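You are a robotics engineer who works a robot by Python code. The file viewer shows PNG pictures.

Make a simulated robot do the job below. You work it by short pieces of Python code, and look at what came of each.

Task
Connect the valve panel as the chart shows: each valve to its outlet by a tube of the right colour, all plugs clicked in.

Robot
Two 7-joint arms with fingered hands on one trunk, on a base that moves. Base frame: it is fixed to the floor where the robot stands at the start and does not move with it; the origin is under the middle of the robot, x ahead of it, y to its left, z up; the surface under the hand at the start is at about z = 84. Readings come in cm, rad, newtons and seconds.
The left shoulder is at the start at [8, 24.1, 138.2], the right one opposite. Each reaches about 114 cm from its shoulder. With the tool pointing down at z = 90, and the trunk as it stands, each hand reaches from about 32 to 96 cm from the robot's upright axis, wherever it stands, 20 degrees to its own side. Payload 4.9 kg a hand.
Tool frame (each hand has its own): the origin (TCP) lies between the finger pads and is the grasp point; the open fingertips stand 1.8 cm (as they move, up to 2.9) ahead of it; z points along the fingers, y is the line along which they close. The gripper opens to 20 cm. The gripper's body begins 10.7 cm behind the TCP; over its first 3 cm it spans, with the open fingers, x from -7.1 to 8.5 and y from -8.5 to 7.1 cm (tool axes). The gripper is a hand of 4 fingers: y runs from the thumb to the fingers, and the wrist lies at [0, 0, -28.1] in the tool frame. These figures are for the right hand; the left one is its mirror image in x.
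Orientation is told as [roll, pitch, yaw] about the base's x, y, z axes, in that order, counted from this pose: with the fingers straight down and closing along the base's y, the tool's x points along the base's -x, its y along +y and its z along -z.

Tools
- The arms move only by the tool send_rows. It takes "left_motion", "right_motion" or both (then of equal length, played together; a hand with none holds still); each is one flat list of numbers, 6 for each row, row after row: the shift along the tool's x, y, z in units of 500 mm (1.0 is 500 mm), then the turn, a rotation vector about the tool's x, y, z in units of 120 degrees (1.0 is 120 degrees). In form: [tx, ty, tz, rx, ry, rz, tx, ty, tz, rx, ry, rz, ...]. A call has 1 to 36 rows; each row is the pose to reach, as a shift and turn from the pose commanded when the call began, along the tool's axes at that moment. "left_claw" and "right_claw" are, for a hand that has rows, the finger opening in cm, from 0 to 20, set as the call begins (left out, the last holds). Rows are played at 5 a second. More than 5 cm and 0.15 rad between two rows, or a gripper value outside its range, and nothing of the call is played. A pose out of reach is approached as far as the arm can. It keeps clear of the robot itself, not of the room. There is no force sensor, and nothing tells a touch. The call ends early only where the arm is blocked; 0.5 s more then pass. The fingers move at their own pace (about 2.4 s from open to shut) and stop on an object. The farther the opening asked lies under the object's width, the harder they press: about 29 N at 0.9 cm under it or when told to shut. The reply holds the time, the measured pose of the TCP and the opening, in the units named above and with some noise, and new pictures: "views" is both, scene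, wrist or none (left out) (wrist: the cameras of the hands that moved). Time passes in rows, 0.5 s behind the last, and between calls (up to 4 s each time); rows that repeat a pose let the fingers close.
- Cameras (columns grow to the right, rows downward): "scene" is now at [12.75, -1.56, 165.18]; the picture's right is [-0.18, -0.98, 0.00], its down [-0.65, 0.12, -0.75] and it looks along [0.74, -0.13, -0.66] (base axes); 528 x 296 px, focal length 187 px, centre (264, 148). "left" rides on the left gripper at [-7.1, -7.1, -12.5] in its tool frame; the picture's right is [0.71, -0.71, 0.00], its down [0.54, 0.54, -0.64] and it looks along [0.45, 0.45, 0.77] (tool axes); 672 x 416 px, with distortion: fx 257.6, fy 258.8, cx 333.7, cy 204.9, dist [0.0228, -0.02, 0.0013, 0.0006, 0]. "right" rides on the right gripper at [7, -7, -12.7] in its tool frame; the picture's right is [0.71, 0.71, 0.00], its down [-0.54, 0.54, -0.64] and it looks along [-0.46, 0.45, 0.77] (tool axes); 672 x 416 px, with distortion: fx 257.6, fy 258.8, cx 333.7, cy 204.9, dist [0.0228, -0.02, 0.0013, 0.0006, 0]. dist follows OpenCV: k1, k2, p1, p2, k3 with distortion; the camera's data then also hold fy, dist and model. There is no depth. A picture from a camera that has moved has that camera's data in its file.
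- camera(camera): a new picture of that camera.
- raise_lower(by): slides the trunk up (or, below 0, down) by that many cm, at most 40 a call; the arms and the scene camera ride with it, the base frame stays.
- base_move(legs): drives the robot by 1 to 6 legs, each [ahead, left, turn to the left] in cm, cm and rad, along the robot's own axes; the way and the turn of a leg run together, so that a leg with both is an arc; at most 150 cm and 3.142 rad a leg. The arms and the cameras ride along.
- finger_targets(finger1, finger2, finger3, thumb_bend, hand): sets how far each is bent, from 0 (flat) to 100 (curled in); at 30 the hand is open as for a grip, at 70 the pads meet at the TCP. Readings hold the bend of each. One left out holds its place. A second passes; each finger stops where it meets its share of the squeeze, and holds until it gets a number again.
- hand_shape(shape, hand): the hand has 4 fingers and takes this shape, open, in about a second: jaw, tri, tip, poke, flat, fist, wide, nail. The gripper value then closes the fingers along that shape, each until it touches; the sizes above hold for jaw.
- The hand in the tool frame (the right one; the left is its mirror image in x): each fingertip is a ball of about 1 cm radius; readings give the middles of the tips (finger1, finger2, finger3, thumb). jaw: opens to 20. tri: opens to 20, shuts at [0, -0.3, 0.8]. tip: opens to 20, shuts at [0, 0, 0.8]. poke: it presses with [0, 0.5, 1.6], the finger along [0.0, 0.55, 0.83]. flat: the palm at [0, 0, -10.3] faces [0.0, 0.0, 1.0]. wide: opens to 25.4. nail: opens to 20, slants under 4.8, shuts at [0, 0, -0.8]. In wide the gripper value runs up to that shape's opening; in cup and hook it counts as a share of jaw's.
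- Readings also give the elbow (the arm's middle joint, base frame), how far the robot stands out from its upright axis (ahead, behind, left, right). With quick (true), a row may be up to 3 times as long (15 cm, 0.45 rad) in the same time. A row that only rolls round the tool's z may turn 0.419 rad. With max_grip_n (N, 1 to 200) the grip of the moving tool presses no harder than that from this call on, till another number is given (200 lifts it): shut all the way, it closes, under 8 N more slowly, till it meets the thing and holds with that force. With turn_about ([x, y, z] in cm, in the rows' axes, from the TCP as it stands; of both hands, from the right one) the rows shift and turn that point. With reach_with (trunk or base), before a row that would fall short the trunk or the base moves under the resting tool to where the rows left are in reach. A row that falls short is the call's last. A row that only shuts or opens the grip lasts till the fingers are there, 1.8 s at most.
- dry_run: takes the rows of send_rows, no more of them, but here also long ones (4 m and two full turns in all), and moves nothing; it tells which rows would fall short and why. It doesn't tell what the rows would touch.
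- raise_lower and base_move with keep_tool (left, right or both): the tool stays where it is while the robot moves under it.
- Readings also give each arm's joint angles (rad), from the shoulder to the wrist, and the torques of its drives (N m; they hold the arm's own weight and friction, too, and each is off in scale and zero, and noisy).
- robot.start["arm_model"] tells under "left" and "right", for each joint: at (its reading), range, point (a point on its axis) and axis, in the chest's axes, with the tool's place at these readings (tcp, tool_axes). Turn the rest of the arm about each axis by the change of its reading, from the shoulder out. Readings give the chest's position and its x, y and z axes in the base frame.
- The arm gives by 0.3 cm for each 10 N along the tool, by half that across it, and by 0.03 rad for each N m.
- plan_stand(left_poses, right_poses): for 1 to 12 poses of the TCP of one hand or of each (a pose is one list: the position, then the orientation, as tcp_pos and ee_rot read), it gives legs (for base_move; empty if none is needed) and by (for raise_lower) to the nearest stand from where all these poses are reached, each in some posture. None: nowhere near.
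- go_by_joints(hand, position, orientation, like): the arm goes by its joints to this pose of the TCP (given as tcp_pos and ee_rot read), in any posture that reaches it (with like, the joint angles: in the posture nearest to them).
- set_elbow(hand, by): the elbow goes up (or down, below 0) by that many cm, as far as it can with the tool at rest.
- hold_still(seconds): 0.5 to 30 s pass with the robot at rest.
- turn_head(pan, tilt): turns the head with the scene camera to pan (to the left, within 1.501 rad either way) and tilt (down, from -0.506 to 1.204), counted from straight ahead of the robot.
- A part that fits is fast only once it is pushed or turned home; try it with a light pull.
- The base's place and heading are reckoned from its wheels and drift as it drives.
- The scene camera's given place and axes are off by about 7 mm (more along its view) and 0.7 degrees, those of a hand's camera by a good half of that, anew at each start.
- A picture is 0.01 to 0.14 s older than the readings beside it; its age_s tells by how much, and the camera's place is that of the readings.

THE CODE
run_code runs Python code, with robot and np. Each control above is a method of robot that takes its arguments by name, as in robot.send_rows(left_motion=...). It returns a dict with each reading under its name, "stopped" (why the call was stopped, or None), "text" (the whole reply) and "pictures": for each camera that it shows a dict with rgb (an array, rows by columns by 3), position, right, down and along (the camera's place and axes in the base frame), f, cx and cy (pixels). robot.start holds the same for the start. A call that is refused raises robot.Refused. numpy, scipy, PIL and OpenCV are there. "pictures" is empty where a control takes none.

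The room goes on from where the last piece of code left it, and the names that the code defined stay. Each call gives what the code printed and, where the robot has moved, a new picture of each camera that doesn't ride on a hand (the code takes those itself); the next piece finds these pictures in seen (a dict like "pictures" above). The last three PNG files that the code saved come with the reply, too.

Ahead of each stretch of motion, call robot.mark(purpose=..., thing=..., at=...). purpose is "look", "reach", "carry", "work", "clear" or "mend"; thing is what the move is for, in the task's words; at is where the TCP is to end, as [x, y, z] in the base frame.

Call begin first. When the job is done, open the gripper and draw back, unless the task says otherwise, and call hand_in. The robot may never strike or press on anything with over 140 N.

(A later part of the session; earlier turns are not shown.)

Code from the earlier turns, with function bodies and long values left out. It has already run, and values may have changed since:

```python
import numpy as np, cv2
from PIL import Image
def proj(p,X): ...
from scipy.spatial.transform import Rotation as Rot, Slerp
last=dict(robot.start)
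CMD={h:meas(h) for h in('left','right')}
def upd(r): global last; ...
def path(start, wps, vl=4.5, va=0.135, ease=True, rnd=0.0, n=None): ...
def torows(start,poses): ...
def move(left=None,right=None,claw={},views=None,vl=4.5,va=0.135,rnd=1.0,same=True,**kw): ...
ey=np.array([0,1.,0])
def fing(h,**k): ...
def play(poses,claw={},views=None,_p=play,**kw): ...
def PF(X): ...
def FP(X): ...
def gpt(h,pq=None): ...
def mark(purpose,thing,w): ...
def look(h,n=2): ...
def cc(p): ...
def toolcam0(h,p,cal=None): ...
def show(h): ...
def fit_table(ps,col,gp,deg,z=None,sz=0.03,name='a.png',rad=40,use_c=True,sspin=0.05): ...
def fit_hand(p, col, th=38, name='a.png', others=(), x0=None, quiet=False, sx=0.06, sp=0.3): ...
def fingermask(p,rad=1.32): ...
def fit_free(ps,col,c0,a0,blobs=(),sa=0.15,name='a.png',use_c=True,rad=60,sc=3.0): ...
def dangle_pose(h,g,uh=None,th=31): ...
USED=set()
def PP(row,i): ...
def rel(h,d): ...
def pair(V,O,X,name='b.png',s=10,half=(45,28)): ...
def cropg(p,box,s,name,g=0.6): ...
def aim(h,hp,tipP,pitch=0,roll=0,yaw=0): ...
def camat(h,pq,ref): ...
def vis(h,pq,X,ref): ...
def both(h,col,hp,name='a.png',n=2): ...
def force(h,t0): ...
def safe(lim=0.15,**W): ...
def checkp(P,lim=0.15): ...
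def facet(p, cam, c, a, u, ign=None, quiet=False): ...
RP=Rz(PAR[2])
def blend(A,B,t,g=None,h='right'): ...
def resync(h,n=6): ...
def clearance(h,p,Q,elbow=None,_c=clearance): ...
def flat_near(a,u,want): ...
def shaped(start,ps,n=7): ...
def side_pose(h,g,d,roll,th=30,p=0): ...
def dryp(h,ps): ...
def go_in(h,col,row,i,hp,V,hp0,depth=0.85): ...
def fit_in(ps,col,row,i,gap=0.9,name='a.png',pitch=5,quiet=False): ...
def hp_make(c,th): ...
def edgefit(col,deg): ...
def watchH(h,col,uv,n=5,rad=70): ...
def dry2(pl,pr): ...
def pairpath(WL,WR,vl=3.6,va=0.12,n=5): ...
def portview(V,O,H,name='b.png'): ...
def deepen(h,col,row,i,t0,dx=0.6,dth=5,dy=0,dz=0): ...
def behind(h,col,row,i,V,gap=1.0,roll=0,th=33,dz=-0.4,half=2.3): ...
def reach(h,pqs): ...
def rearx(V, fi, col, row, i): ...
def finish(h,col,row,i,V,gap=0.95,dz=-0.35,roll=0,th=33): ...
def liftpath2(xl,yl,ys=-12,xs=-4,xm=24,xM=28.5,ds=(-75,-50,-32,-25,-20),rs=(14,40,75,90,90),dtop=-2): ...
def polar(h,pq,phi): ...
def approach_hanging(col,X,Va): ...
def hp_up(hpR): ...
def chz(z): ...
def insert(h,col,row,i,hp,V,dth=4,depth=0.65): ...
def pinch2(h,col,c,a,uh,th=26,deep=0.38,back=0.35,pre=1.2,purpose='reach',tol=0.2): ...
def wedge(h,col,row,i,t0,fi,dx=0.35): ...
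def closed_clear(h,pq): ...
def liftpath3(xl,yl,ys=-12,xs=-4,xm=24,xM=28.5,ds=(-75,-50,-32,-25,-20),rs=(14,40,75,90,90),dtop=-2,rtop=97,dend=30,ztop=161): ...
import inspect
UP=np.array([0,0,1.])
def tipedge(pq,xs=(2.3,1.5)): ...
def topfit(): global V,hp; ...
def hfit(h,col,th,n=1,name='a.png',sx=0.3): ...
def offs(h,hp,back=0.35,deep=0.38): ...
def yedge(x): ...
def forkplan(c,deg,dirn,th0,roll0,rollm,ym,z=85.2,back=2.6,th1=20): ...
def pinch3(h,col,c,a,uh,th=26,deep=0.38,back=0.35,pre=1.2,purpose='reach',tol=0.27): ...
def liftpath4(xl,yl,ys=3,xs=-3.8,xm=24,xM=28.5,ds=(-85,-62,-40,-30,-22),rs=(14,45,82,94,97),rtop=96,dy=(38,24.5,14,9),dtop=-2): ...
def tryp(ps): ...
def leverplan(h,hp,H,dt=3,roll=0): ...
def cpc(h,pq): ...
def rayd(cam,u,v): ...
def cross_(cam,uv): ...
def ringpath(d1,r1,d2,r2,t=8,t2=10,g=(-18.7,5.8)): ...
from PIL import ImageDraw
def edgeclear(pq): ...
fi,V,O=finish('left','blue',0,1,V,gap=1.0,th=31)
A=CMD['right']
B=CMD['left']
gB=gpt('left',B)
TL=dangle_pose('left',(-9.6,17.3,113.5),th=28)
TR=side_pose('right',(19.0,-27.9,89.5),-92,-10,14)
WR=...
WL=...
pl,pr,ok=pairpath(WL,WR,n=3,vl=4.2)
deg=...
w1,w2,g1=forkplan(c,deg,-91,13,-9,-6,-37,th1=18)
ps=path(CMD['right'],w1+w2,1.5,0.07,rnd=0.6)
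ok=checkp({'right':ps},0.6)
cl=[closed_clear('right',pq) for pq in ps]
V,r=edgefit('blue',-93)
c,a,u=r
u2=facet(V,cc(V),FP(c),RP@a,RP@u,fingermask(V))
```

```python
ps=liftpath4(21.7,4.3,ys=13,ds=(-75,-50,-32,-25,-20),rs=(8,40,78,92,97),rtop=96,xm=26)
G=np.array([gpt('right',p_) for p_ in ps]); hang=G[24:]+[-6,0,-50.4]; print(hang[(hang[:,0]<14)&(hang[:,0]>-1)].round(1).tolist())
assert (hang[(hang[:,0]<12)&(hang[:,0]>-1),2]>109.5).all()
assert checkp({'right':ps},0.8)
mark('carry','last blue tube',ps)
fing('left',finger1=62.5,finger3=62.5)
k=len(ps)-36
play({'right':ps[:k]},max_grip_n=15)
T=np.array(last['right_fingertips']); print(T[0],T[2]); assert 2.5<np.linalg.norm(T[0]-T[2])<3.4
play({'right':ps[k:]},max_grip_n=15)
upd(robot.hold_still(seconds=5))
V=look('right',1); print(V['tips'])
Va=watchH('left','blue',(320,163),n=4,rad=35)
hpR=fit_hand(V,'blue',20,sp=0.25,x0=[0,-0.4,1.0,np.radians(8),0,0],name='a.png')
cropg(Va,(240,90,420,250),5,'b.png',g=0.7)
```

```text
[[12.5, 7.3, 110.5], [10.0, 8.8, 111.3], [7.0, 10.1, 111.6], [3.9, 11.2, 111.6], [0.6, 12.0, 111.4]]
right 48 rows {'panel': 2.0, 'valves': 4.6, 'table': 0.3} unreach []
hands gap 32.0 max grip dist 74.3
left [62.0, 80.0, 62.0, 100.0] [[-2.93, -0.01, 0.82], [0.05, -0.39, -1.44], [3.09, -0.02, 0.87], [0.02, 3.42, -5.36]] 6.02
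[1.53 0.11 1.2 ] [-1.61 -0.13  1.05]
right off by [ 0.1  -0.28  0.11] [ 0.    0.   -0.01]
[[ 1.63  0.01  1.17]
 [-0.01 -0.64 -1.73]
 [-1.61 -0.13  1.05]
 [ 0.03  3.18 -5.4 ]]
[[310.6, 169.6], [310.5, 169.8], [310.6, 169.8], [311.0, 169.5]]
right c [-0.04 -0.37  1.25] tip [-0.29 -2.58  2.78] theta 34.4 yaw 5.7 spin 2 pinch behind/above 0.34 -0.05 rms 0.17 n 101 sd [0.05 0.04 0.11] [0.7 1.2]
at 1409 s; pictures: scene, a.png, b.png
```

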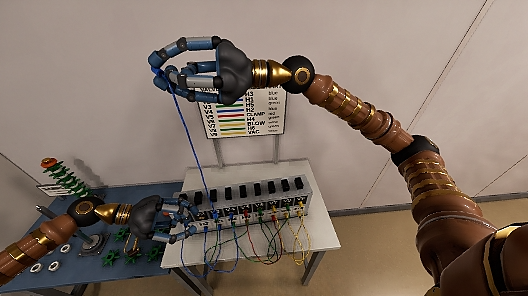

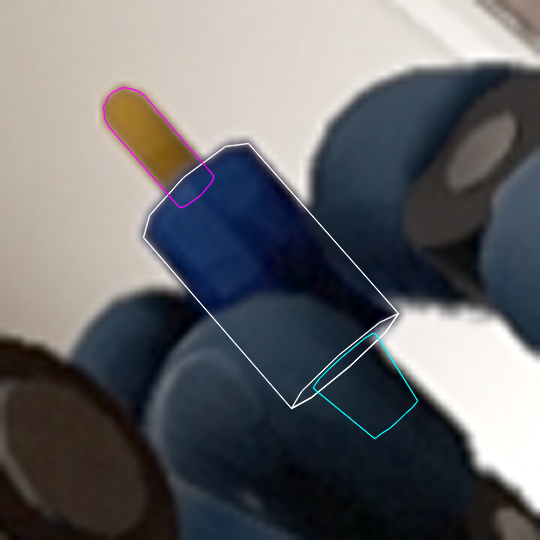

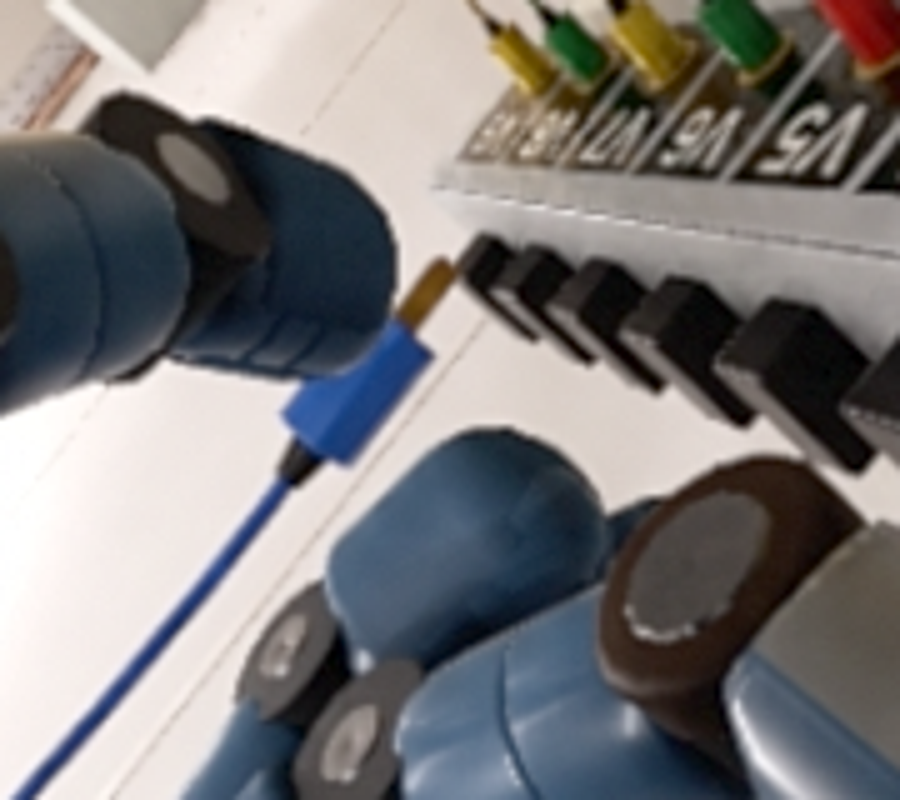

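```python
r=fit_free([Va],'blue',np.array([-9.1,9.8,113.5]),(0,0,-1),sa=0.2,sc=0.7,use_c=True,name=None)
c0=r[0]; assert np.linalg.norm(c0-np.array([-9.1,9.8,113.5]))<2.5
pr=shaped(CMD['right'],path(CMD['right'],[side_pose('right',(-3.8,13,161),30,87)],3.4,0.12,ease=False,n=2))
pl=path(CMD['left'],[dangle_pose('left',c0+np.array([0.2,3.3,0.3]),th=27)],n=len(pr))
assert checkp({'left':pl,'right':pr},0.8) and dry2(pl,pr)
mark('reach','last blue tube, its plug',pl)
play({'left':pl,'right':pr},max_grip_n=15)
Vk=watchH('left','blue',(326,164),n=4,rad=28)
r=fit_free([Vk],'blue',c0,r[1],sa=0.2,sc=0.8,use_c=True,rad=30)
c,a,u=r
u2=facet(Vk,cc(Vk),FP(c),RP@a,RP@u,fingermask(Vk))
print('flats',flat_near(a,u,ey),flat_near(a,u2[0]@RP,ey))
```

```text
blue [ -8.93  10.   113.84] a [-0.02 -0.   -1.  ] u [-0.49  0.87  0.01] rms 0.13 n 73 sd [0.14 0.27 0.03] [ 0.8  3.9 11.7]
left 8 rows {} unreach []
right 8 rows {} unreach []
hands gap 30.6 max grip dist 48.0
right off by [-0.14 -0.29  0.28] [ 0.01 -0.   -0.  ]
[[322.1, 162.0], [323.4, 162.9], [323.4, 163.3], [323.4, 163.2]]
blue [ -8.82   9.97 113.71] a [-0.04  0.08 -1.  ] u [-0.34  0.94  0.09] rms 0.54 n 110 sd [0.11 0.22 0.04] [0.6 2.8 4.8]
facet: turn -15.5 contrast 6.5 rows 4
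flats [-0.34  0.94  0.09] [0.16 0.98 0.07]
at 1413 s; pictures: scene, a.png
```

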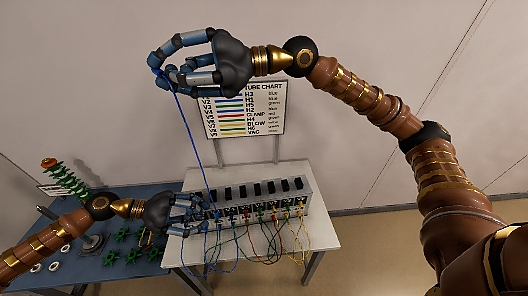

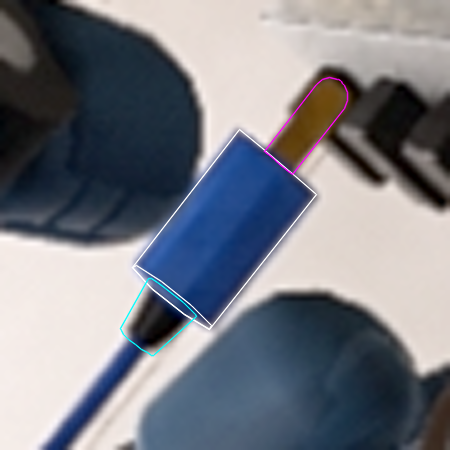

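```python
hpL=pinch3('left','blue',np.array([-8.8,9.85,113.75]),(0,0,-1),(0.19,0.98,0),th=27,deep=0.42)
V=look('right',1)
hpR=fit_hand(V,'blue',32,sp=0.15,sx=0.1,x0=list(hpR['c'])+[np.radians(7),0,0],name='c.png'); print(V['tips'])
```

```text
left 2 rows {} unreach [] end [ 30 110]
hands gap 28.7 max grip dist 46.9
left c [ 0.23 -0.35  0.84] tip [ 0.18 -2.77  2.03] theta 26.2 yaw 1.1 spin -3 pinch behind/above 0.3 -0.15 rms 0.16 n 136 sd [0.07 0.05 0.15] [0.6 1.4]
offset x,along,up 0.24 -0.02 -0.3
left off by [0.23 0.09 0.19] [0. 0. 0.]
left c [ 0.16 -0.45  0.72] tip [ 0.11 -2.87  1.91] theta 26.3 yaw 1.0 spin -1 pinch behind/above 0.34 -0.3 rms 0.14 n 139 sd [0.06 0.04 0.14] [0.5 1.3]
offset x,along,up 0.16 0.02 -0.15
left [67.0, 80.0, 67.0, 100.0] [[-1.69, -0.01, 0.78], [0.09, -0.39, -1.52], [1.79, 0.01, 0.94], [-0.01, 3.25, -5.26]] 5.67
spacing 3.24 [-1.64 -0.01  0.97] [ 1.6  -0.05  1.13]
left c [ 0.   -0.33  1.06] tip [-0.01 -2.73  2.3 ] theta 27.3 yaw 0.2 spin 2 pinch behind/above 0.27 -0.13 rms 0.19 n 111 sd [0.04 0.03 0.1 ] [0.7 1.2]
right c [-0.08 -0.36  1.36] tip [-0.35 -2.56  2.91] theta 34.8 yaw 5.7 spin 2 pinch behind/above 0.4 0.04 rms 0.14 n 99 sd [0.08 0.06 0.16] [0.7 1.3]
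[[ 1.63  0.01  1.17]
 [-0.01 -0.64 -1.73]
 [-1.61 -0.13  1.05]
 [ 0.03  3.18 -5.4 ]]
at 1424 s; pictures: scene, b.png, c.png
```

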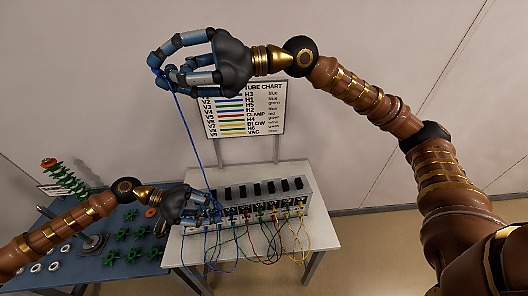

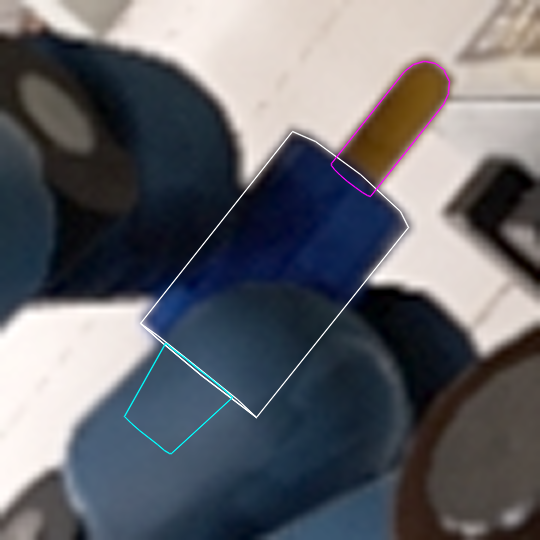

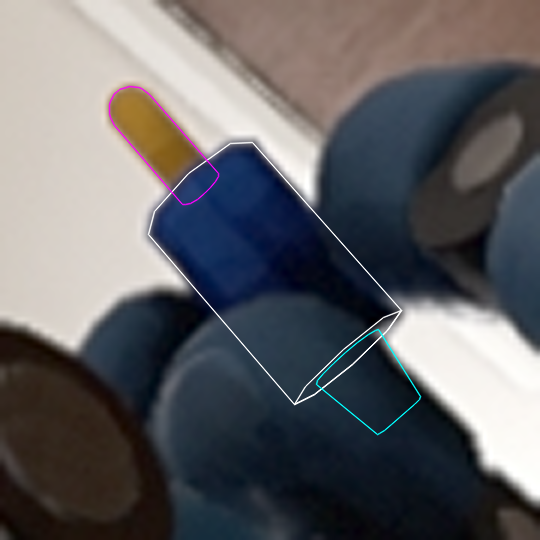

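```python
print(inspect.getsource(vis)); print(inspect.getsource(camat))
H=PP(1,1); ref=O if O['h']=='left' else Vk
for g,ro,t_,d in [((-10.5,35.5,98.5),28,22,0),((-10.5,34.5,101),45,22,0),((-10.5,34.5,103),55,22,0),((-10.5,34.5,104),65,22,0),((-10.5,34.5,101),45,15,0)]:
    P_=side_pose('left',g,d,ro,t_); cm=camat('left',P_,ref)
    print(g,ro,t_,'cam',PF(cm['position']).round(1),'px',proj(cm,FP(H+[-0.7,0,0]))[0].round(0),proj(cm,FP(H+[-2.5,0,0]))[0].round(0),vis('left',P_,H+[-0.7,0,0],ref),{k:round(float(v),1) for k,v in clearance('left',*P_).items() if v<9})
```

```text
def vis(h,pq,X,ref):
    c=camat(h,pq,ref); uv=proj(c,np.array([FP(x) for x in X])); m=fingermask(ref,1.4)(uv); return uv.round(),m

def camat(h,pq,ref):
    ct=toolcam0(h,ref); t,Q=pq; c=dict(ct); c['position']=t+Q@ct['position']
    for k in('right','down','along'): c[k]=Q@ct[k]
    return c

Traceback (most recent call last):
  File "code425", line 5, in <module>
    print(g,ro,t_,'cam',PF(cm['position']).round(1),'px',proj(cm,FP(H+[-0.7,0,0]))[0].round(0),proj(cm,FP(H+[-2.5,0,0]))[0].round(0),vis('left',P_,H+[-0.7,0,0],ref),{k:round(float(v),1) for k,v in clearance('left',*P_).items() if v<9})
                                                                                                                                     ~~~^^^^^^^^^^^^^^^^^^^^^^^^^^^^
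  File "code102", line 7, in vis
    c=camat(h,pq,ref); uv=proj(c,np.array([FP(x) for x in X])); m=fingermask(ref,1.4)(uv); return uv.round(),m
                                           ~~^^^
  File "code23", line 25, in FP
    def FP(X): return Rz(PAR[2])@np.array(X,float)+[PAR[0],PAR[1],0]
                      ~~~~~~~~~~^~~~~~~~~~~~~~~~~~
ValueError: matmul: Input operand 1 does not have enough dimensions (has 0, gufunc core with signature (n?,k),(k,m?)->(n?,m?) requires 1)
at 1424 s; pictures: none, as the robot has not moved
```

```python
ref=Vk
for g,ro,t_,d in [((-10.5,35.5,98.5),28,22,0),((-10.5,34.5,101),45,22,0),((-10.5,34.5,103),55,22,0),((-10.5,34.5,101),55,22,0),((-10.5,34.5,104),65,22,0),((-10.5,34.5,101),45,15,0),((-10.5,34.5,101),45,30,0)]:
    P_=side_pose('left',g,d,ro,t_); cm=camat('left',P_,ref)
    uv,m=vis('left',P_,[H,H+[-1.4,0,0],H+[-3.5,0,0],H+[-5,0,0]],ref)
    print(g,ro,t_,'cam',PF(cm['position']).round(1),uv.tolist(),m,{k:round(float(v),1) for k,v in clearance('left',*P_).items() if v<9})
```

```text
(-10.5, 35.5, 98.5) 28 22 cam [ -9.6  48.1 108.4] [[469.0, 157.0], [459.0, 167.0], [446.0, 182.0], [436.0, 192.0]] [False False False False] {}
(-10.5, 34.5, 101) 45 22 cam [ -9.6  49.4 106.8] [[416.0, 118.0], [408.0, 127.0], [395.0, 141.0], [387.0, 151.0]] [False False False False] {}
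(-10.5, 34.5, 103) 55 22 cam [ -9.6  50.2 106.1] [[385.0, 92.0], [377.0, 101.0], [365.0, 115.0], [357.0, 125.0]] [False False False False] {}
(-10.5, 34.5, 101) 55 22 cam [ -9.6  50.2 104.1] [[398.0, 102.0], [390.0, 112.0], [378.0, 126.0], [369.0, 136.0]] [False False False False] {}
(-10.5, 34.5, 104) 65 22 cam [ -9.6  50.5 104.3] [[362.0, 67.0], [353.0, 77.0], [341.0, 92.0], [333.0, 103.0]] [False False False False] {}
(-10.5, 34.5, 101) 45 15 cam [ -7.8  49.2 106.6] [[433.0, 108.0], [423.0, 118.0], [409.0, 132.0], [399.0, 142.0]] [False False False False] {}
(-10.5, 34.5, 101) 45 30 cam [-11.6  49.4 106.8] [[399.0, 129.0], [392.0, 139.0], [381.0, 152.0], [374.0, 162.0]] [False False False False] {}
at 1424 s; pictures: none, as the robot has not moved
```

```python
H=PP(1,1)
hpA,thA=hp_make([0.0,-0.36,1.35],34),34
T=aim('right',hpA,H+[-1.4,0,0],pitch=31-thA)
TL=side_pose('left',(-10.5,35,103),0,55,22)
A=CMD['right'];B=CMD['left']; gT=gpt('right',T)
WR=[blend(A,T,0.2,g=(-5,13,143)),blend(A,T,0.55,g=(-8,15.5,116)),blend(A,T,0.92,g=gT+[-1.5,-0.3,3.5]),T]
WL=[blend(B,TL,0.2,g=(-10,22,112.5),h='left'),blend(B,TL,0.65,g=(-11.5,33.5,108),h='left'),blend(B,TL,0.95,g=(-11,35,104),h='left'),TL]
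pl,pr,ok=pairpath(WL,WR,n=3)
if ok:
    mark('carry','last blue tube to V2',pr)
    play({'left':pl,'right':pr},max_grip_n=15)
    print(last['left_fingertips'],last['right_fingertips'])
    hp,V,O=both('right','blue',hpA); portview(V,O,H)
    print(H,list(V['ports']) if 'ports' in V else None,len(O['ports'])); show('right'); show('left')
```

```text
left 22 rows {} unreach []
right 22 rows {'panel': 3.6, 'valves': 5.8} unreach []
hands gap 5.9 max grip dist 46.2
left hand would fall short: row 19, 20, 21, 22 (row 19: joint 1, 7 at its end (1 is at the shoulder); short by 0.8 cm and 0.087 rad; another posture of the arm reaches the last pose; with reach_with the robot looks for a place from which the rows are in reach)
left fingertips at the last pose, as now bent (base frame): [[98.0, 52.6, 101.6], [98.5, 53.9, 104.4], [96.7, 51.5, 104.1], [96.4, 58.7, 10
True False {} {(1, 2): (2.2, 1.9), (1, 0): (2.2, 1.9)}
at 1424 s; pictures: scene
```

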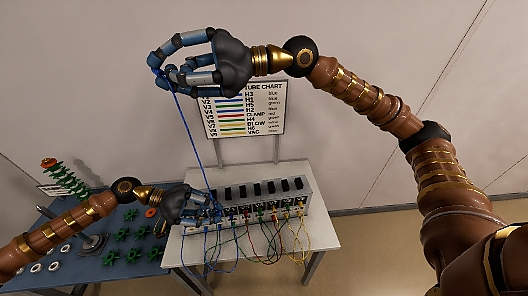

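```python
H1=PP(0,0)
def testL(TL,ro,t_,d=0):
    g=gpt('left',TL)
    WL=[blend(B,TL,0.2,g=(-10,22,112.5),h='left'),blend(B,TL,0.65,g=g+[-1,-1.5,5],h='left'),TL]
    T1=side_pose('left',H1+[-4.6,0,-0.3],d,ro,t_); T2=side_pose('left',H1+[-2.2,0,0],d,ro,t_)
    p1=path(B,WL,5,0.2); p2=path(TL,[blend(TL,T1,0.8,g=(-7,32,92),h='left'),T1,T2],4,0.15)
    t=robot.dry_run(left_motion=torows(B,(p1+p2)[:36]))['text']
    return len(p1),len(p2),(t[:130] if 'fall short' in t else 'REACH')
for g,ro,t_,d in [((-10.5,35,101),45,22,0),((-10.5,35,101),45,30,0),((-10.5,35,101),45,22,-10),((-10.5,35,101),45,22,10),((-10.5,35.5,98.5),28,22,0)]:
    print(g,ro,t_,d,testL(side_pose('left',g,d,ro,t_),33,31))
print(last['left_joint angles'],[j['range'] for j in robot.start['arm_model']['left']['joints']] if 'joints' in robot.start['arm_model']['left'] else robot.start['arm_model']['left'].keys())
```

```text
(-10.5, 35, 101) 45 22 0 (11, 7, 'REACH')
(-10.5, 35, 101) 45 30 0 (11, 7, 'left hand would fall short: row 11 (row 11: joint 1, 7 at its end (1 is at the shoulder); short by 0.5 cm and 0.052 rad; another p')
(-10.5, 35, 101) 45 22 -10 (10, 7, 'REACH')
(-10.5, 35, 101) 45 22 10 (11, 7, 'left hand would fall short: row 10, 11, 12 (row 10: joint 1, 7 at its end (1 is at the shoulder); short by 0.3 cm and 0.035 rad; a')
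(-10.5, 35.5, 98.5) 28 22 0 (11, 6, 'REACH')
[1.293, 1.203, -1.836, 2.087, 2.136, -0.976, -1.269] dict_keys(['at', 'range', 'point', 'axis', 'slides', 'tcp', 'tool_axes'])
at 1424 s; pictures: scene
```

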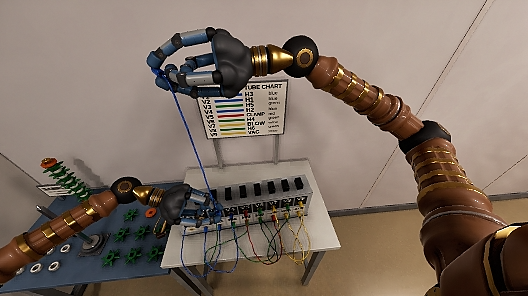

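```python
TL=side_pose('left',(-10.5,35,101.5),0,43,21)
WL=[blend(B,TL,0.2,g=(-10,22,112.5),h='left'),blend(B,TL,0.65,g=(-11.5,33.5,107),h='left'),blend(B,TL,0.95,g=(-11,35,102.5),h='left'),TL]
pl,pr,ok=pairpath(WL,WR,n=3)
if ok:
    mark('carry','last blue tube to V2',pr)
    play({'left':pl,'right':pr},max_grip_n=15)
    print(last['left_fingertips'],last['right_fingertips'])
    hp,V,O=both('right','blue',hpA); portview(V,O,H)
    print(H,len(V['ports']),len(O['ports'])); show('right'); show('left')
```

```text
left 22 rows {} unreach []
right 22 rows {'panel': 3.6, 'valves': 5.8} unreach []
hands gap 5.5 max grip dist 46.2
True True {} {(1, 2): (2.2, 1.9), (1, 0): (2.2, 1.9)}
[[-1.55, 0.02, 1.21], [-0.01, -0.44, -1.51], [1.5, 0.09, 1.06], [0.04, 3.49, -5.35]] [[1.63, 0.01, 1.17], [-0.01, -0.64, -1.73], [-1.61, -0.13, 1.05], [0.03, 3.18, -5.4]]
right tip [-1.41 19.29 97.5 ] yaw 2.0 pitch -6.9 | tool tip [-0.08 -2.56  2.92] theta 37.5 behind 0.38 rms 0.26 [94, 43]
[ 0.   19.16 97.47] 1 1
right grip [-4.65 19.29 97.92] q [-0.04  1.32 -1.95  1.86 -2.42  1.55  2.08] elbow [ -6.69 -18.53 135.67] tips [[1.63, 0.01, 1.17], [-0.01, -0.64, -1.73], [-1.61, -0.13, 1.05], [0.03, 3.18, -5.4]]
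left grip [-10.52  35.21 101.51] q [ 1.86  1.31 -2.09  2.14  1.76 -0.73 -2.99] elbow [-58.84  65.86 134.7 ] tips [[-1.55, 0.02, 1.21], [-0.01, -0.44, -1.51], [1.5, 0.09, 1.06], [0.04, 3.49, -5.35]]
at 1430 s; pictures: scene, a.png, b.png
```

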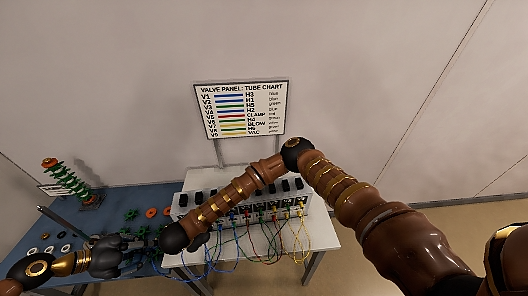

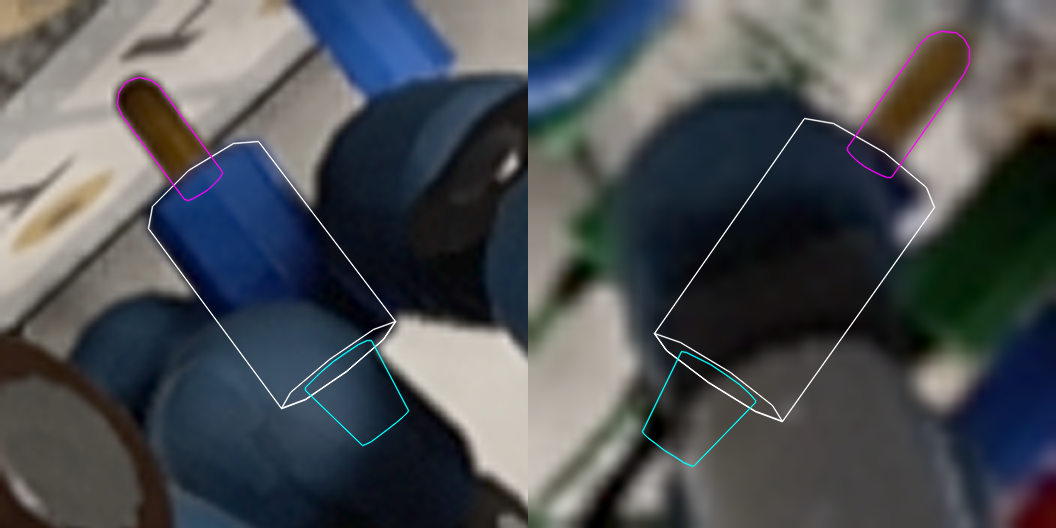

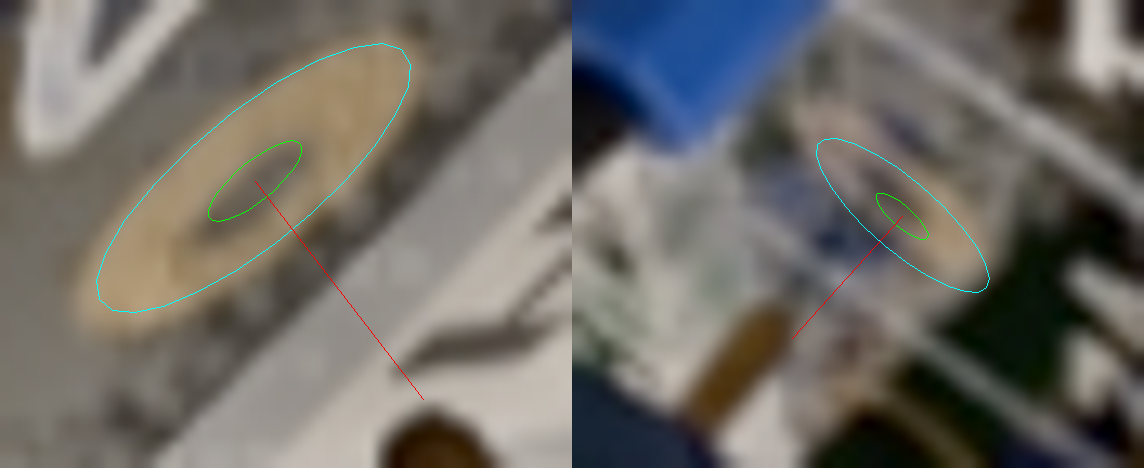

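```python
t0=np.array(last['right_joint torques'])
fi,V,O=go_in('right','blue',1,1,hp,V,hp,depth=0.7)
F=force('right',t0); print(F)
assert fi['gap']<1.15 and fi['rms']<0.4
dz=float(np.clip(-3.0*np.radians(4.5-np.degrees(np.arcsin(fi['a'][2]))),-0.35,0)); dy=float(np.clip(0.6*(H[1]-fi['rear'][1]),-0.12,0.12))
w=[rel('right',(0.18,dy,dz))]; safe(0.1,right=w)
mark('work','last blue tube, plug in V2',w); move(right=w,vl=0.3,max_grip_n=15)
F=force('right',t0); V=look('right',1);O=look('left',1)
fi=fit_in([V,O],'blue',1,1,gap=1.0,pitch=3); print(F,last['right_fingertips']); pair(V,O,H+[-1.5,0,0])
assert fi['gap']<1.07 and F[0]>2.5
fi,V,O=finish('right','blue',1,1,V,gap=1.0,th=32)
print(sorted(USED),last['left_fingertips'])
```

```text
right tip [-1.41 19.29 97.51] yaw 2.0 pitch -7.0 | tool tip [-0.07 -2.56  2.91] theta 37.6 behind 0.38 rms 0.18 [94]
right 1 rows {'panel': 1.5, 'valves': 3.7} unreach [] end [ 30 120]
hands gap 6.1 max grip dist 18.5
gap 1.14 yaw -0.6 pitch -2.1 rear [-3.64 19.2  97.61] grip pt [-2.66 19.22 97.79] rms 0.11 [24, 3] shift [ 0.02 -0.05 -0.02]
[[1.44, 0.13, 1.18], [-0.01, -0.64, -1.73], [-1.61, -0.02, 1.14], [0.03, 3.18, -5.4]] [-2.58 19.29 97.83] [-2.58 19.14 97.63]
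[ 2.2 -0.2  0.9]
right 1 rows {'panel': 1.3, 'valves': 3.5} unreach [] end [ 30 120]
hands gap 6.1 max grip dist 18.7
gap 1.18 yaw 0.4 pitch 5.9 rear [-3.66 19.14 97.1 ] grip pt [-2.63 19.17 97.43] rms 0.17 [23, 2] shift [-0.06 -0.02 -0.05]
[ 3.   0.2 -1.5] [[1.44, 0.13, 1.18], [-0.01, -0.64, -1.73], [-1.61, -0.02, 1.14], [0.03, 3.18, -5.4]]
Traceback (most recent call last):
  File "code430", line 10, in <module>
    assert fi['gap']<1.07 and F[0]>2.5
           ^^^^^^^^^^^^^^^^^^^^^^^^^^^
AssertionError
at 1434 s; pictures: scene, a.png, b.png
```

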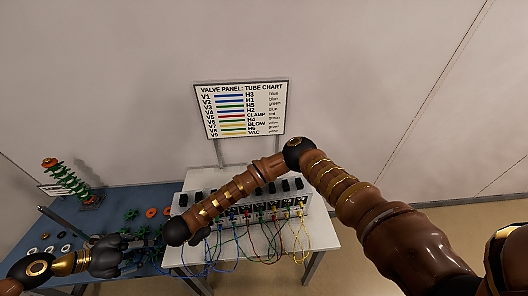

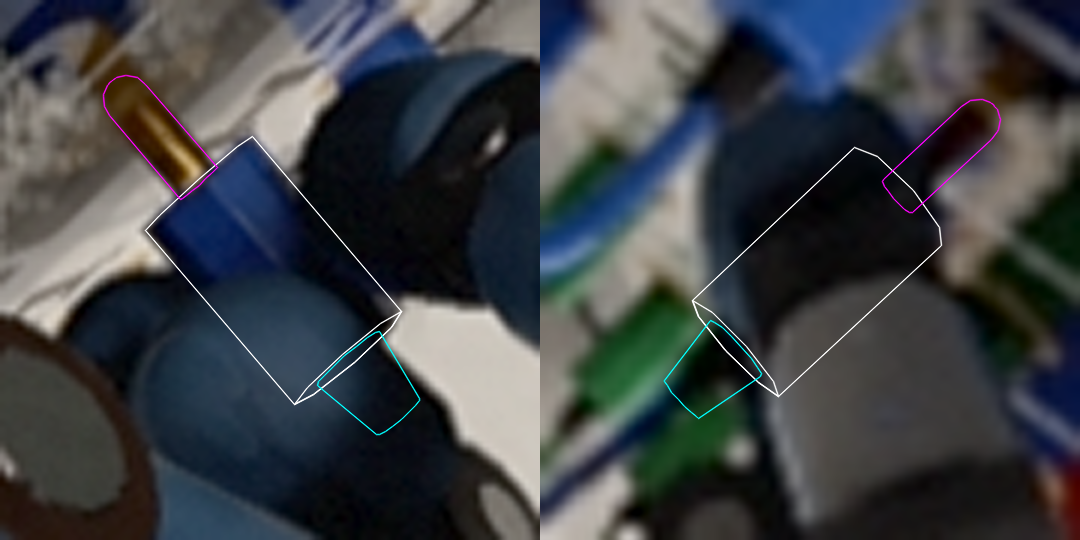

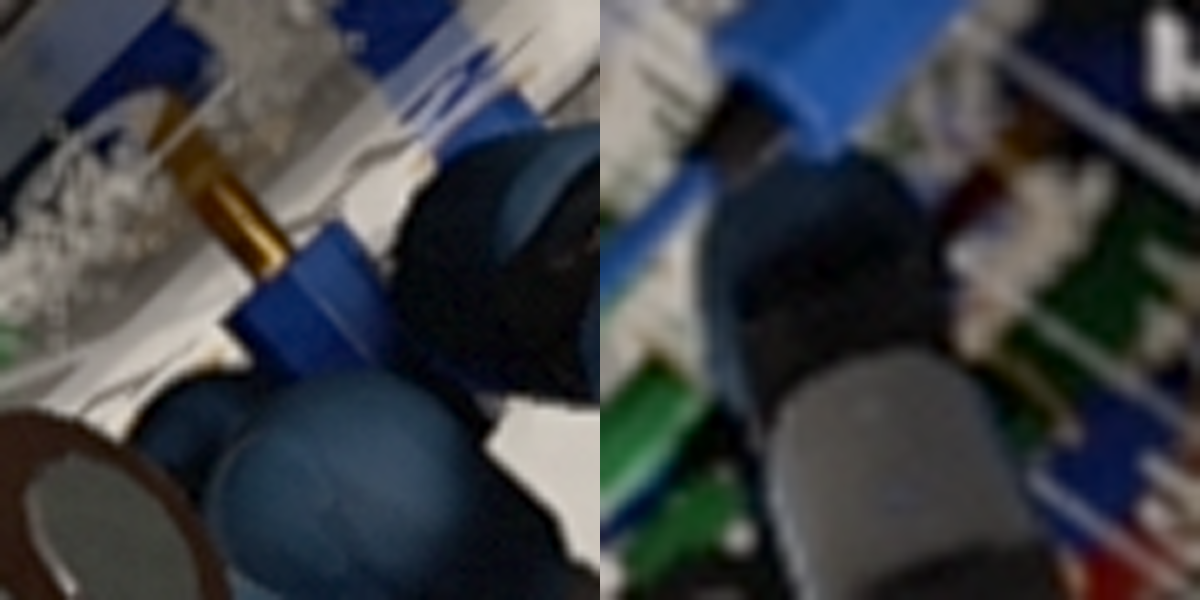

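```python
w=[rel('right',(0.03,0,0.2)),rel('right',(0.3,0,0.2))]; safe(0.1,right=w)
move(right=w,vl=0.25,rnd=0.2,max_grip_n=15)
F=force('right',t0); V=look('right',1);O=look('left',1)
fi=fit_in([V,O],'blue',1,1,gap=1.05,pitch=2); print(F,last['right_fingertips'],last['left_fingertips']); pair(V,O,H+[-1.5,0,0])
```

```text
right 1 rows {'panel': 1.0, 'valves': 3.2} unreach [] end [ 30 120]
hands gap 6.2 max grip dist 18.8
gap 0.98 yaw 1.2 pitch 3.9 rear [-3.47 19.09 97.23] grip pt [-2.1  19.12 97.63] rms 0.10 [17, 4] shift [-0.02  0.03 -0.02]
[ 1.8 -0.   0.7] [[1.45, 0.28, 1.13], [-0.01, -0.64, -1.73], [-1.54, 0.09, 1.06], [0.03, 3.18, -5.4]] [[-1.55, 0.02, 1.21], [-0.01, -0.44, -1.51], [1.5, 0.09, 1.06], [0.04, 3.49, -5.35]]
at 1436 s; pictures: scene, a.png, b.png
```

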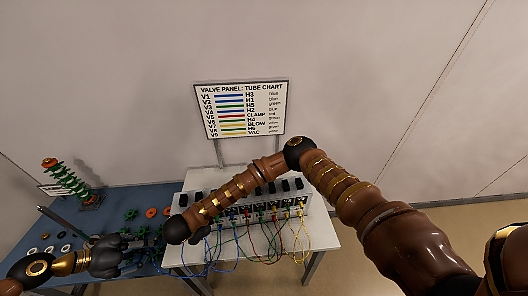

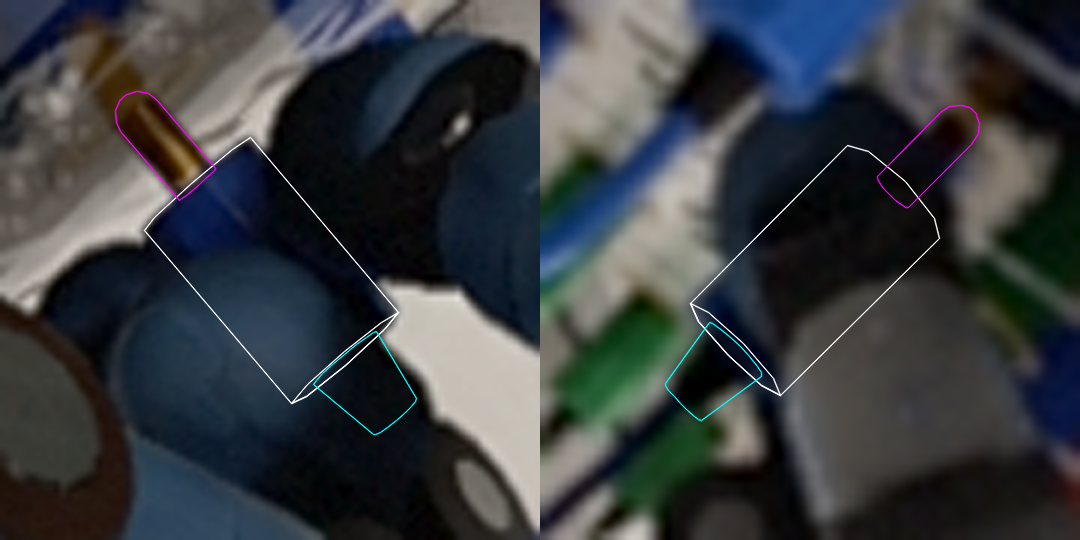

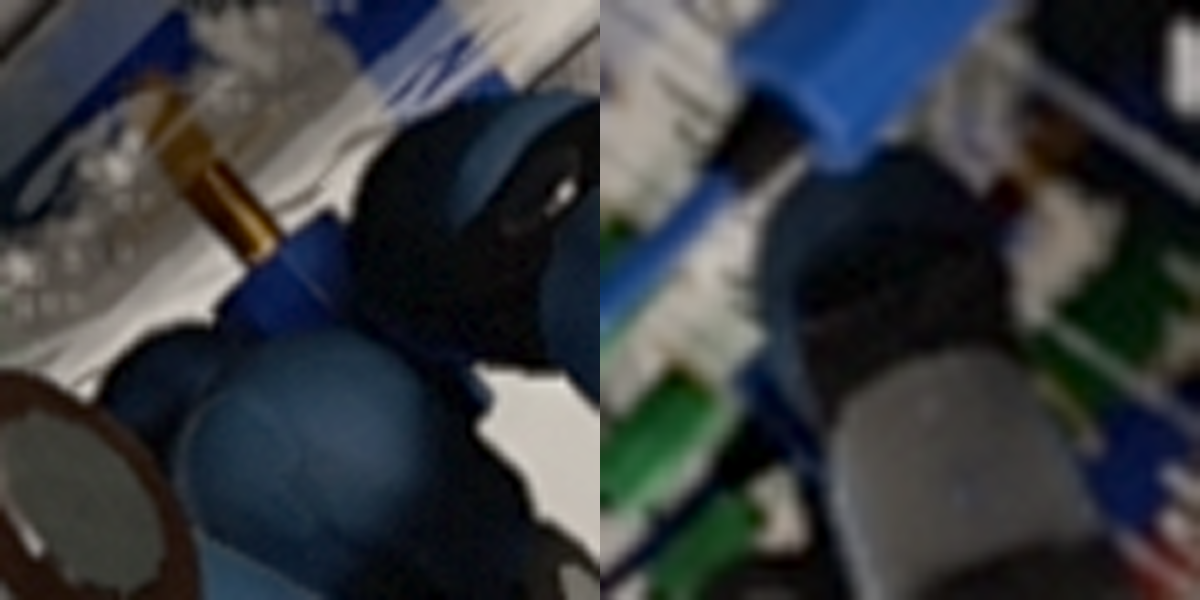

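```python
def gapview(V,fi,H,name='a.png',s=16):
    ct=toolcam0(V['h'],V); t,Q=fi['tool']; cam=dict(ct); cam['position']=t+Q@ct['position']
    for k in('right','down','along'): cam[k]=Q@ct[k]
    a=fi['a']; F0=fi['c']+a*1.25; w=PF(cam['position'])-F0; w-=a*(w@a); w/=np.linalg.norm(w)
    ctr=proj(cam,FP(F0+a*1.0))[0]; hw=24
    x0,y0=int(ctr[0])-hw,int(ctr[1])-hw
    im=Image.fromarray((255*(V['rgb'][y0:y0+2*hw,x0:x0+2*hw]/255.)**0.6).astype(np.uint8)).resize((2*hw*s,2*hw*s),Image.BICUBIC); d=ImageDraw.Draw(im)
    sd=np.cross(a,w); P=lambda X:tuple((proj(cam,FP(X))[0]-[x0,y0])*s)
    for g,col_ in ((0.9,'lime'),(1.0,'cyan'),(1.1,'yellow'),(1.2,'red')):
        X=F0+a*g
        d.line([P(X+w*0.26+sd*0.3),P(X+w*0.26+sd*0.6)],fill=col_); d.line([P(X+w*0.26-sd*0.3),P(X+w*0.26-sd*0.6)],fill=col_)
        E=F0+w*0.72; M=E.copy(); M[0]=2*X[0]-E[0]
        d.line([P(M+sd*0.7),P(M-sd*0.7)],fill=col_)
    d.line([P(F0+w*0.72+sd*0.5),P(F0+w*0.72-sd*0.5)],fill='white')
    im.save(name)
V3=look('right',3); gapview(V3,fi,H)
```

```text
at 1436 s; pictures: a.png
```

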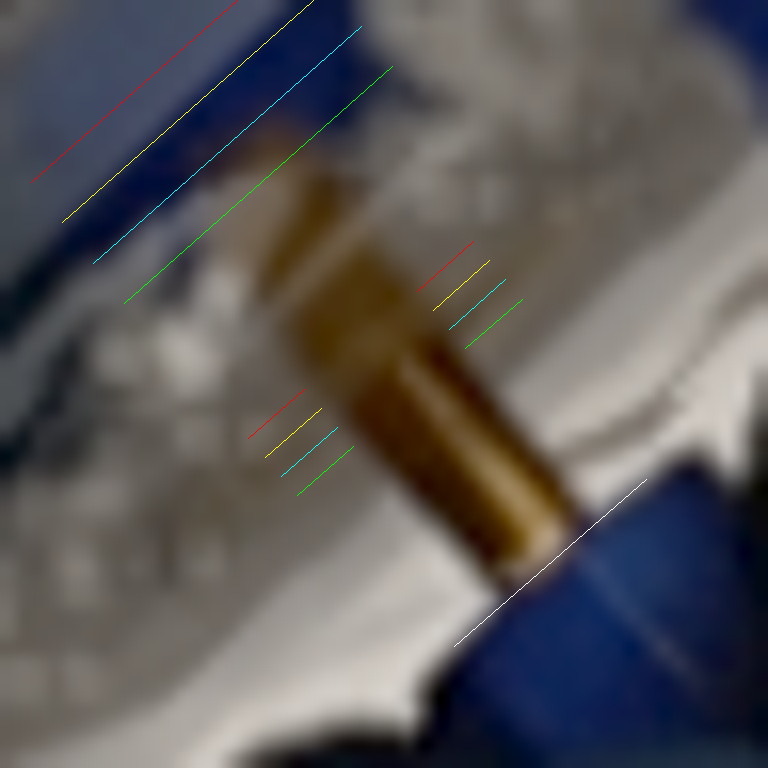

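```python
fi,V,O=finish('right','blue',1,1,V,gap=1.0,th=32)
print(sorted(USED),last['left_fingertips'])
```

```text
right 1 rows {'panel': 3.4, 'valves': 5.6} unreach [] end [ 30 120]
hands gap 5.5 max grip dist 18.0
right [63.0, 80.0, 63.0, 100.0] [[2.52, -0.02, 1.12], [0.0, -0.4, -1.44], [-2.63, -0.02, 1.03], [-0.05, 3.3, -5.29]] 6.15
gap 1.06 yaw 2.5 pitch 4.7 rear [-3.54 19.   97.18] grip pt [-4.39 19.19 97.16] rms 0.20 [75, 31] shift [-0.    0.08 -0.12]
cover 1.0
right [70.0, 81.0, 70.0, 100.0] [[0.92, 0.04, 0.7], [-0.02, -0.6, -1.58], [-1.1, 0.07, 0.7], [-0.07, 3.3, -5.34]] 5.41
right off by [-0.33  0.71  0.29] [0.01 0.01 0.  ]
force [17.6  2.5  0.7] [0.95, 0.16, 0.7] [-1.07, 0.01, 0.71]
gap 0.08 yaw -1.0 pitch 0.3 rear [-2.58 19.21 97.46] grip pt [-3.25 19.24 97.56] rms 0.21 [61, 30] shift [-0.03  0.01 -0.06]
right off by [ 0.14 -0.07  0.32] [ 0.01 -0.   -0.01]
gap 0.10 yaw 1.0 pitch -0.2 rear [-2.6  19.12 97.48] grip pt [-3.84 19.14 97.45] rms 0.16 [67, 37] shift [-0.01 -0.01 -0.05]
tips [0.84, -0.56, 0.73] [-1.04, -0.01, 0.8]
rear [-2.24, -2.26, -2.3]
[(0, 1), (0, 2), (0, 3), (0, 4), (0, 5), (0, 6), (0, 7), (0, 8), (1, 0), (1, 1), (1, 2), (1, 3), (1, 4), (1, 5), (1, 6), (1, 7), (1, 8)] [[-1.55, 0.02, 1.21], [-0.01, -0.44, -1.51], [1.5, 0.09, 1.06], [0.04, 3.49, -5.35]]
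at 1450 s; pictures: scene, c.png, a.png, b.png
```

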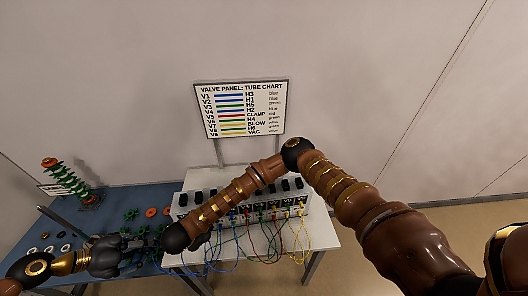

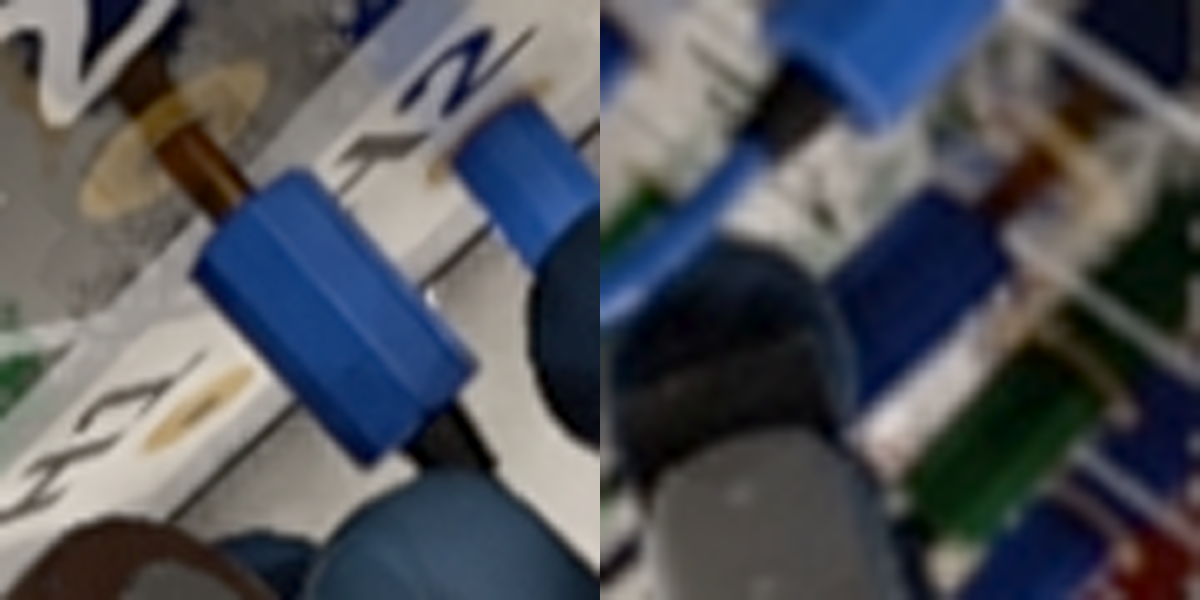

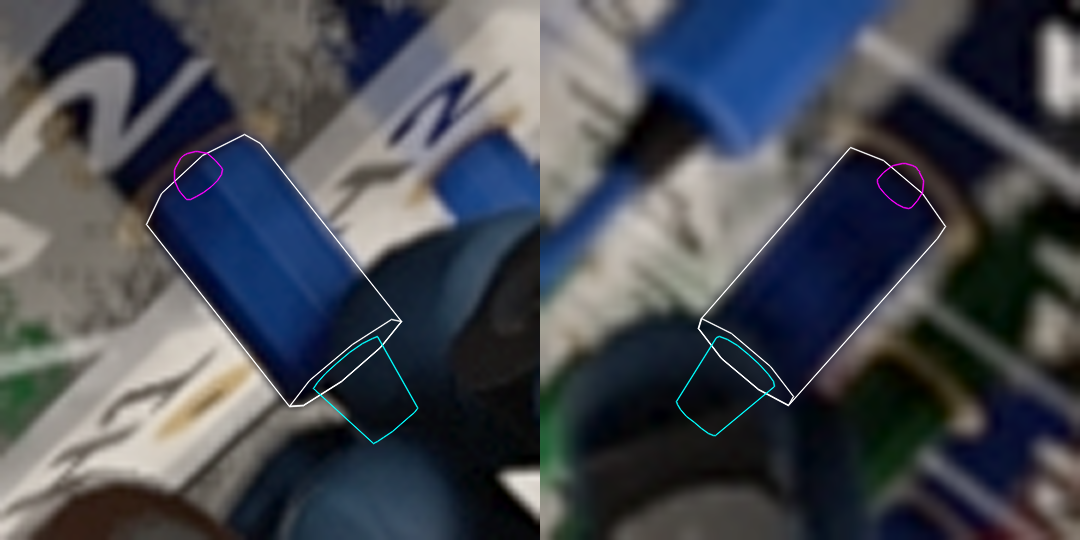

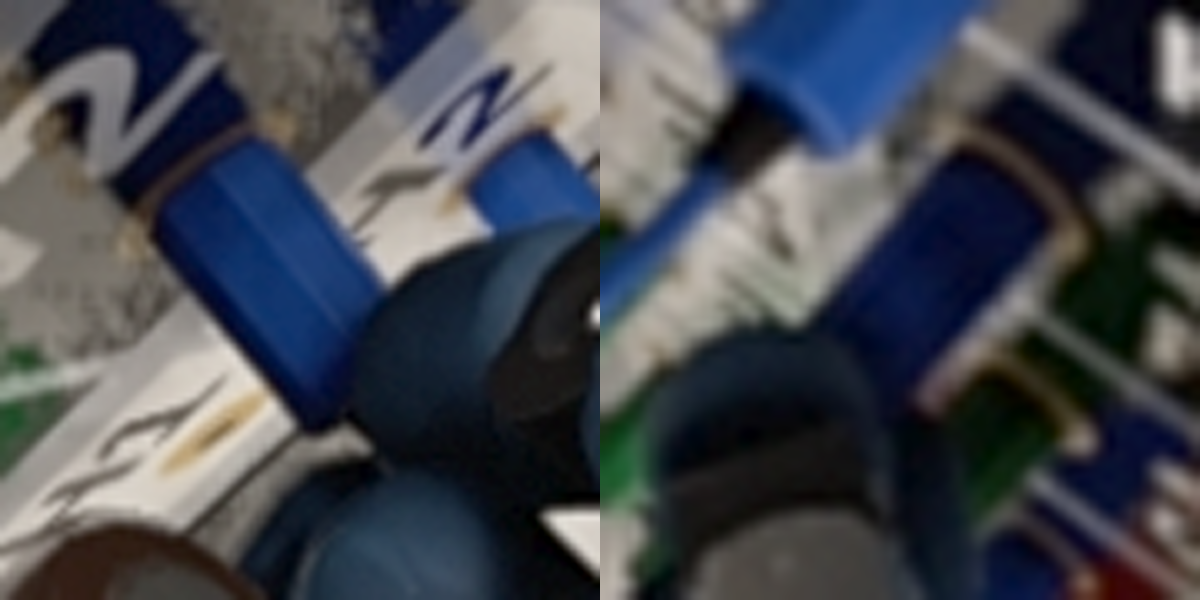

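```python
hpL=fit_hand(O,'blue',22,sp=0.15,sx=0.1,x0=list(hpL['c'])+[0,0,0],name='a.png')
thL=np.degrees(np.arcsin(hpL['a'][2]))
H=PP(0,0); RO=35; dl=31-thL
T=aim('left',hpL,H+[-1.4,0,0],pitch=dl*np.cos(np.radians(RO)),yaw=dl*np.sin(np.radians(RO)),roll=-RO)
print(np.degrees(Rot.from_matrix(T[1]@side_pose('left',H,0,RO,31)[1].T).as_rotvec()).round(1))
TR=side_pose('right',(-13,H[1]-18,99.5),0,0,18)
A=CMD['right'];B=CMD['left']; gT=gpt('left',T); gA=gpt('right',A)
WR=[blend(A,TR,0.3,g=gA+[-2.0,-0.3,2.6]),blend(A,TR,0.8,g=(-11,H[1]-16,100.8)),TR,TR]
WL=[B,blend(B,T,0.5,g=(-8.5,34,94),h='left'),blend(B,T,0.95,g=gT+[-0.8,4.5,0.8],h='left'),T]
pl,pr,ok=pairpath(WL,WR,n=3,vl=3.0); print(gT)
Image.fromarray((255*(O['rgb']/255.)**0.7).astype(np.uint8)).resize((1344,832)).save('b.png')
cropg(seen['scene'],(90,190,290,296),6,'c.png',g=0.9)
```

```text
left c [ 0.   -0.34  1.05] tip [ 0.04 -2.95  1.73] theta 14.7 yaw -0.8 spin -2 pinch behind/above 0.36 -0.18 rms 0.28 n 118 sd [0.06 0.03 0.11] [1.  2.2]
[-0.7  1.1  0.2]
left 13 rows {'panel': 3.3, 'table': 1.7} unreach [4]
right 13 rows {'panel': 3.1, 'valves': 5.3} unreach []
hands gap 5.7 max grip dist 25.4
False True {(1, 0): (3.0, -0.1), (1, 1): (3.8, 2.0)} {(1, 2): (1.8, 1.6), (1, 1): (1.5, 1.5), (1, 0): (2.0, 1.8)}
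[-4.41 25.14 88.43]
at 1450 s; pictures: scene, a.png, b.png, c.png
```

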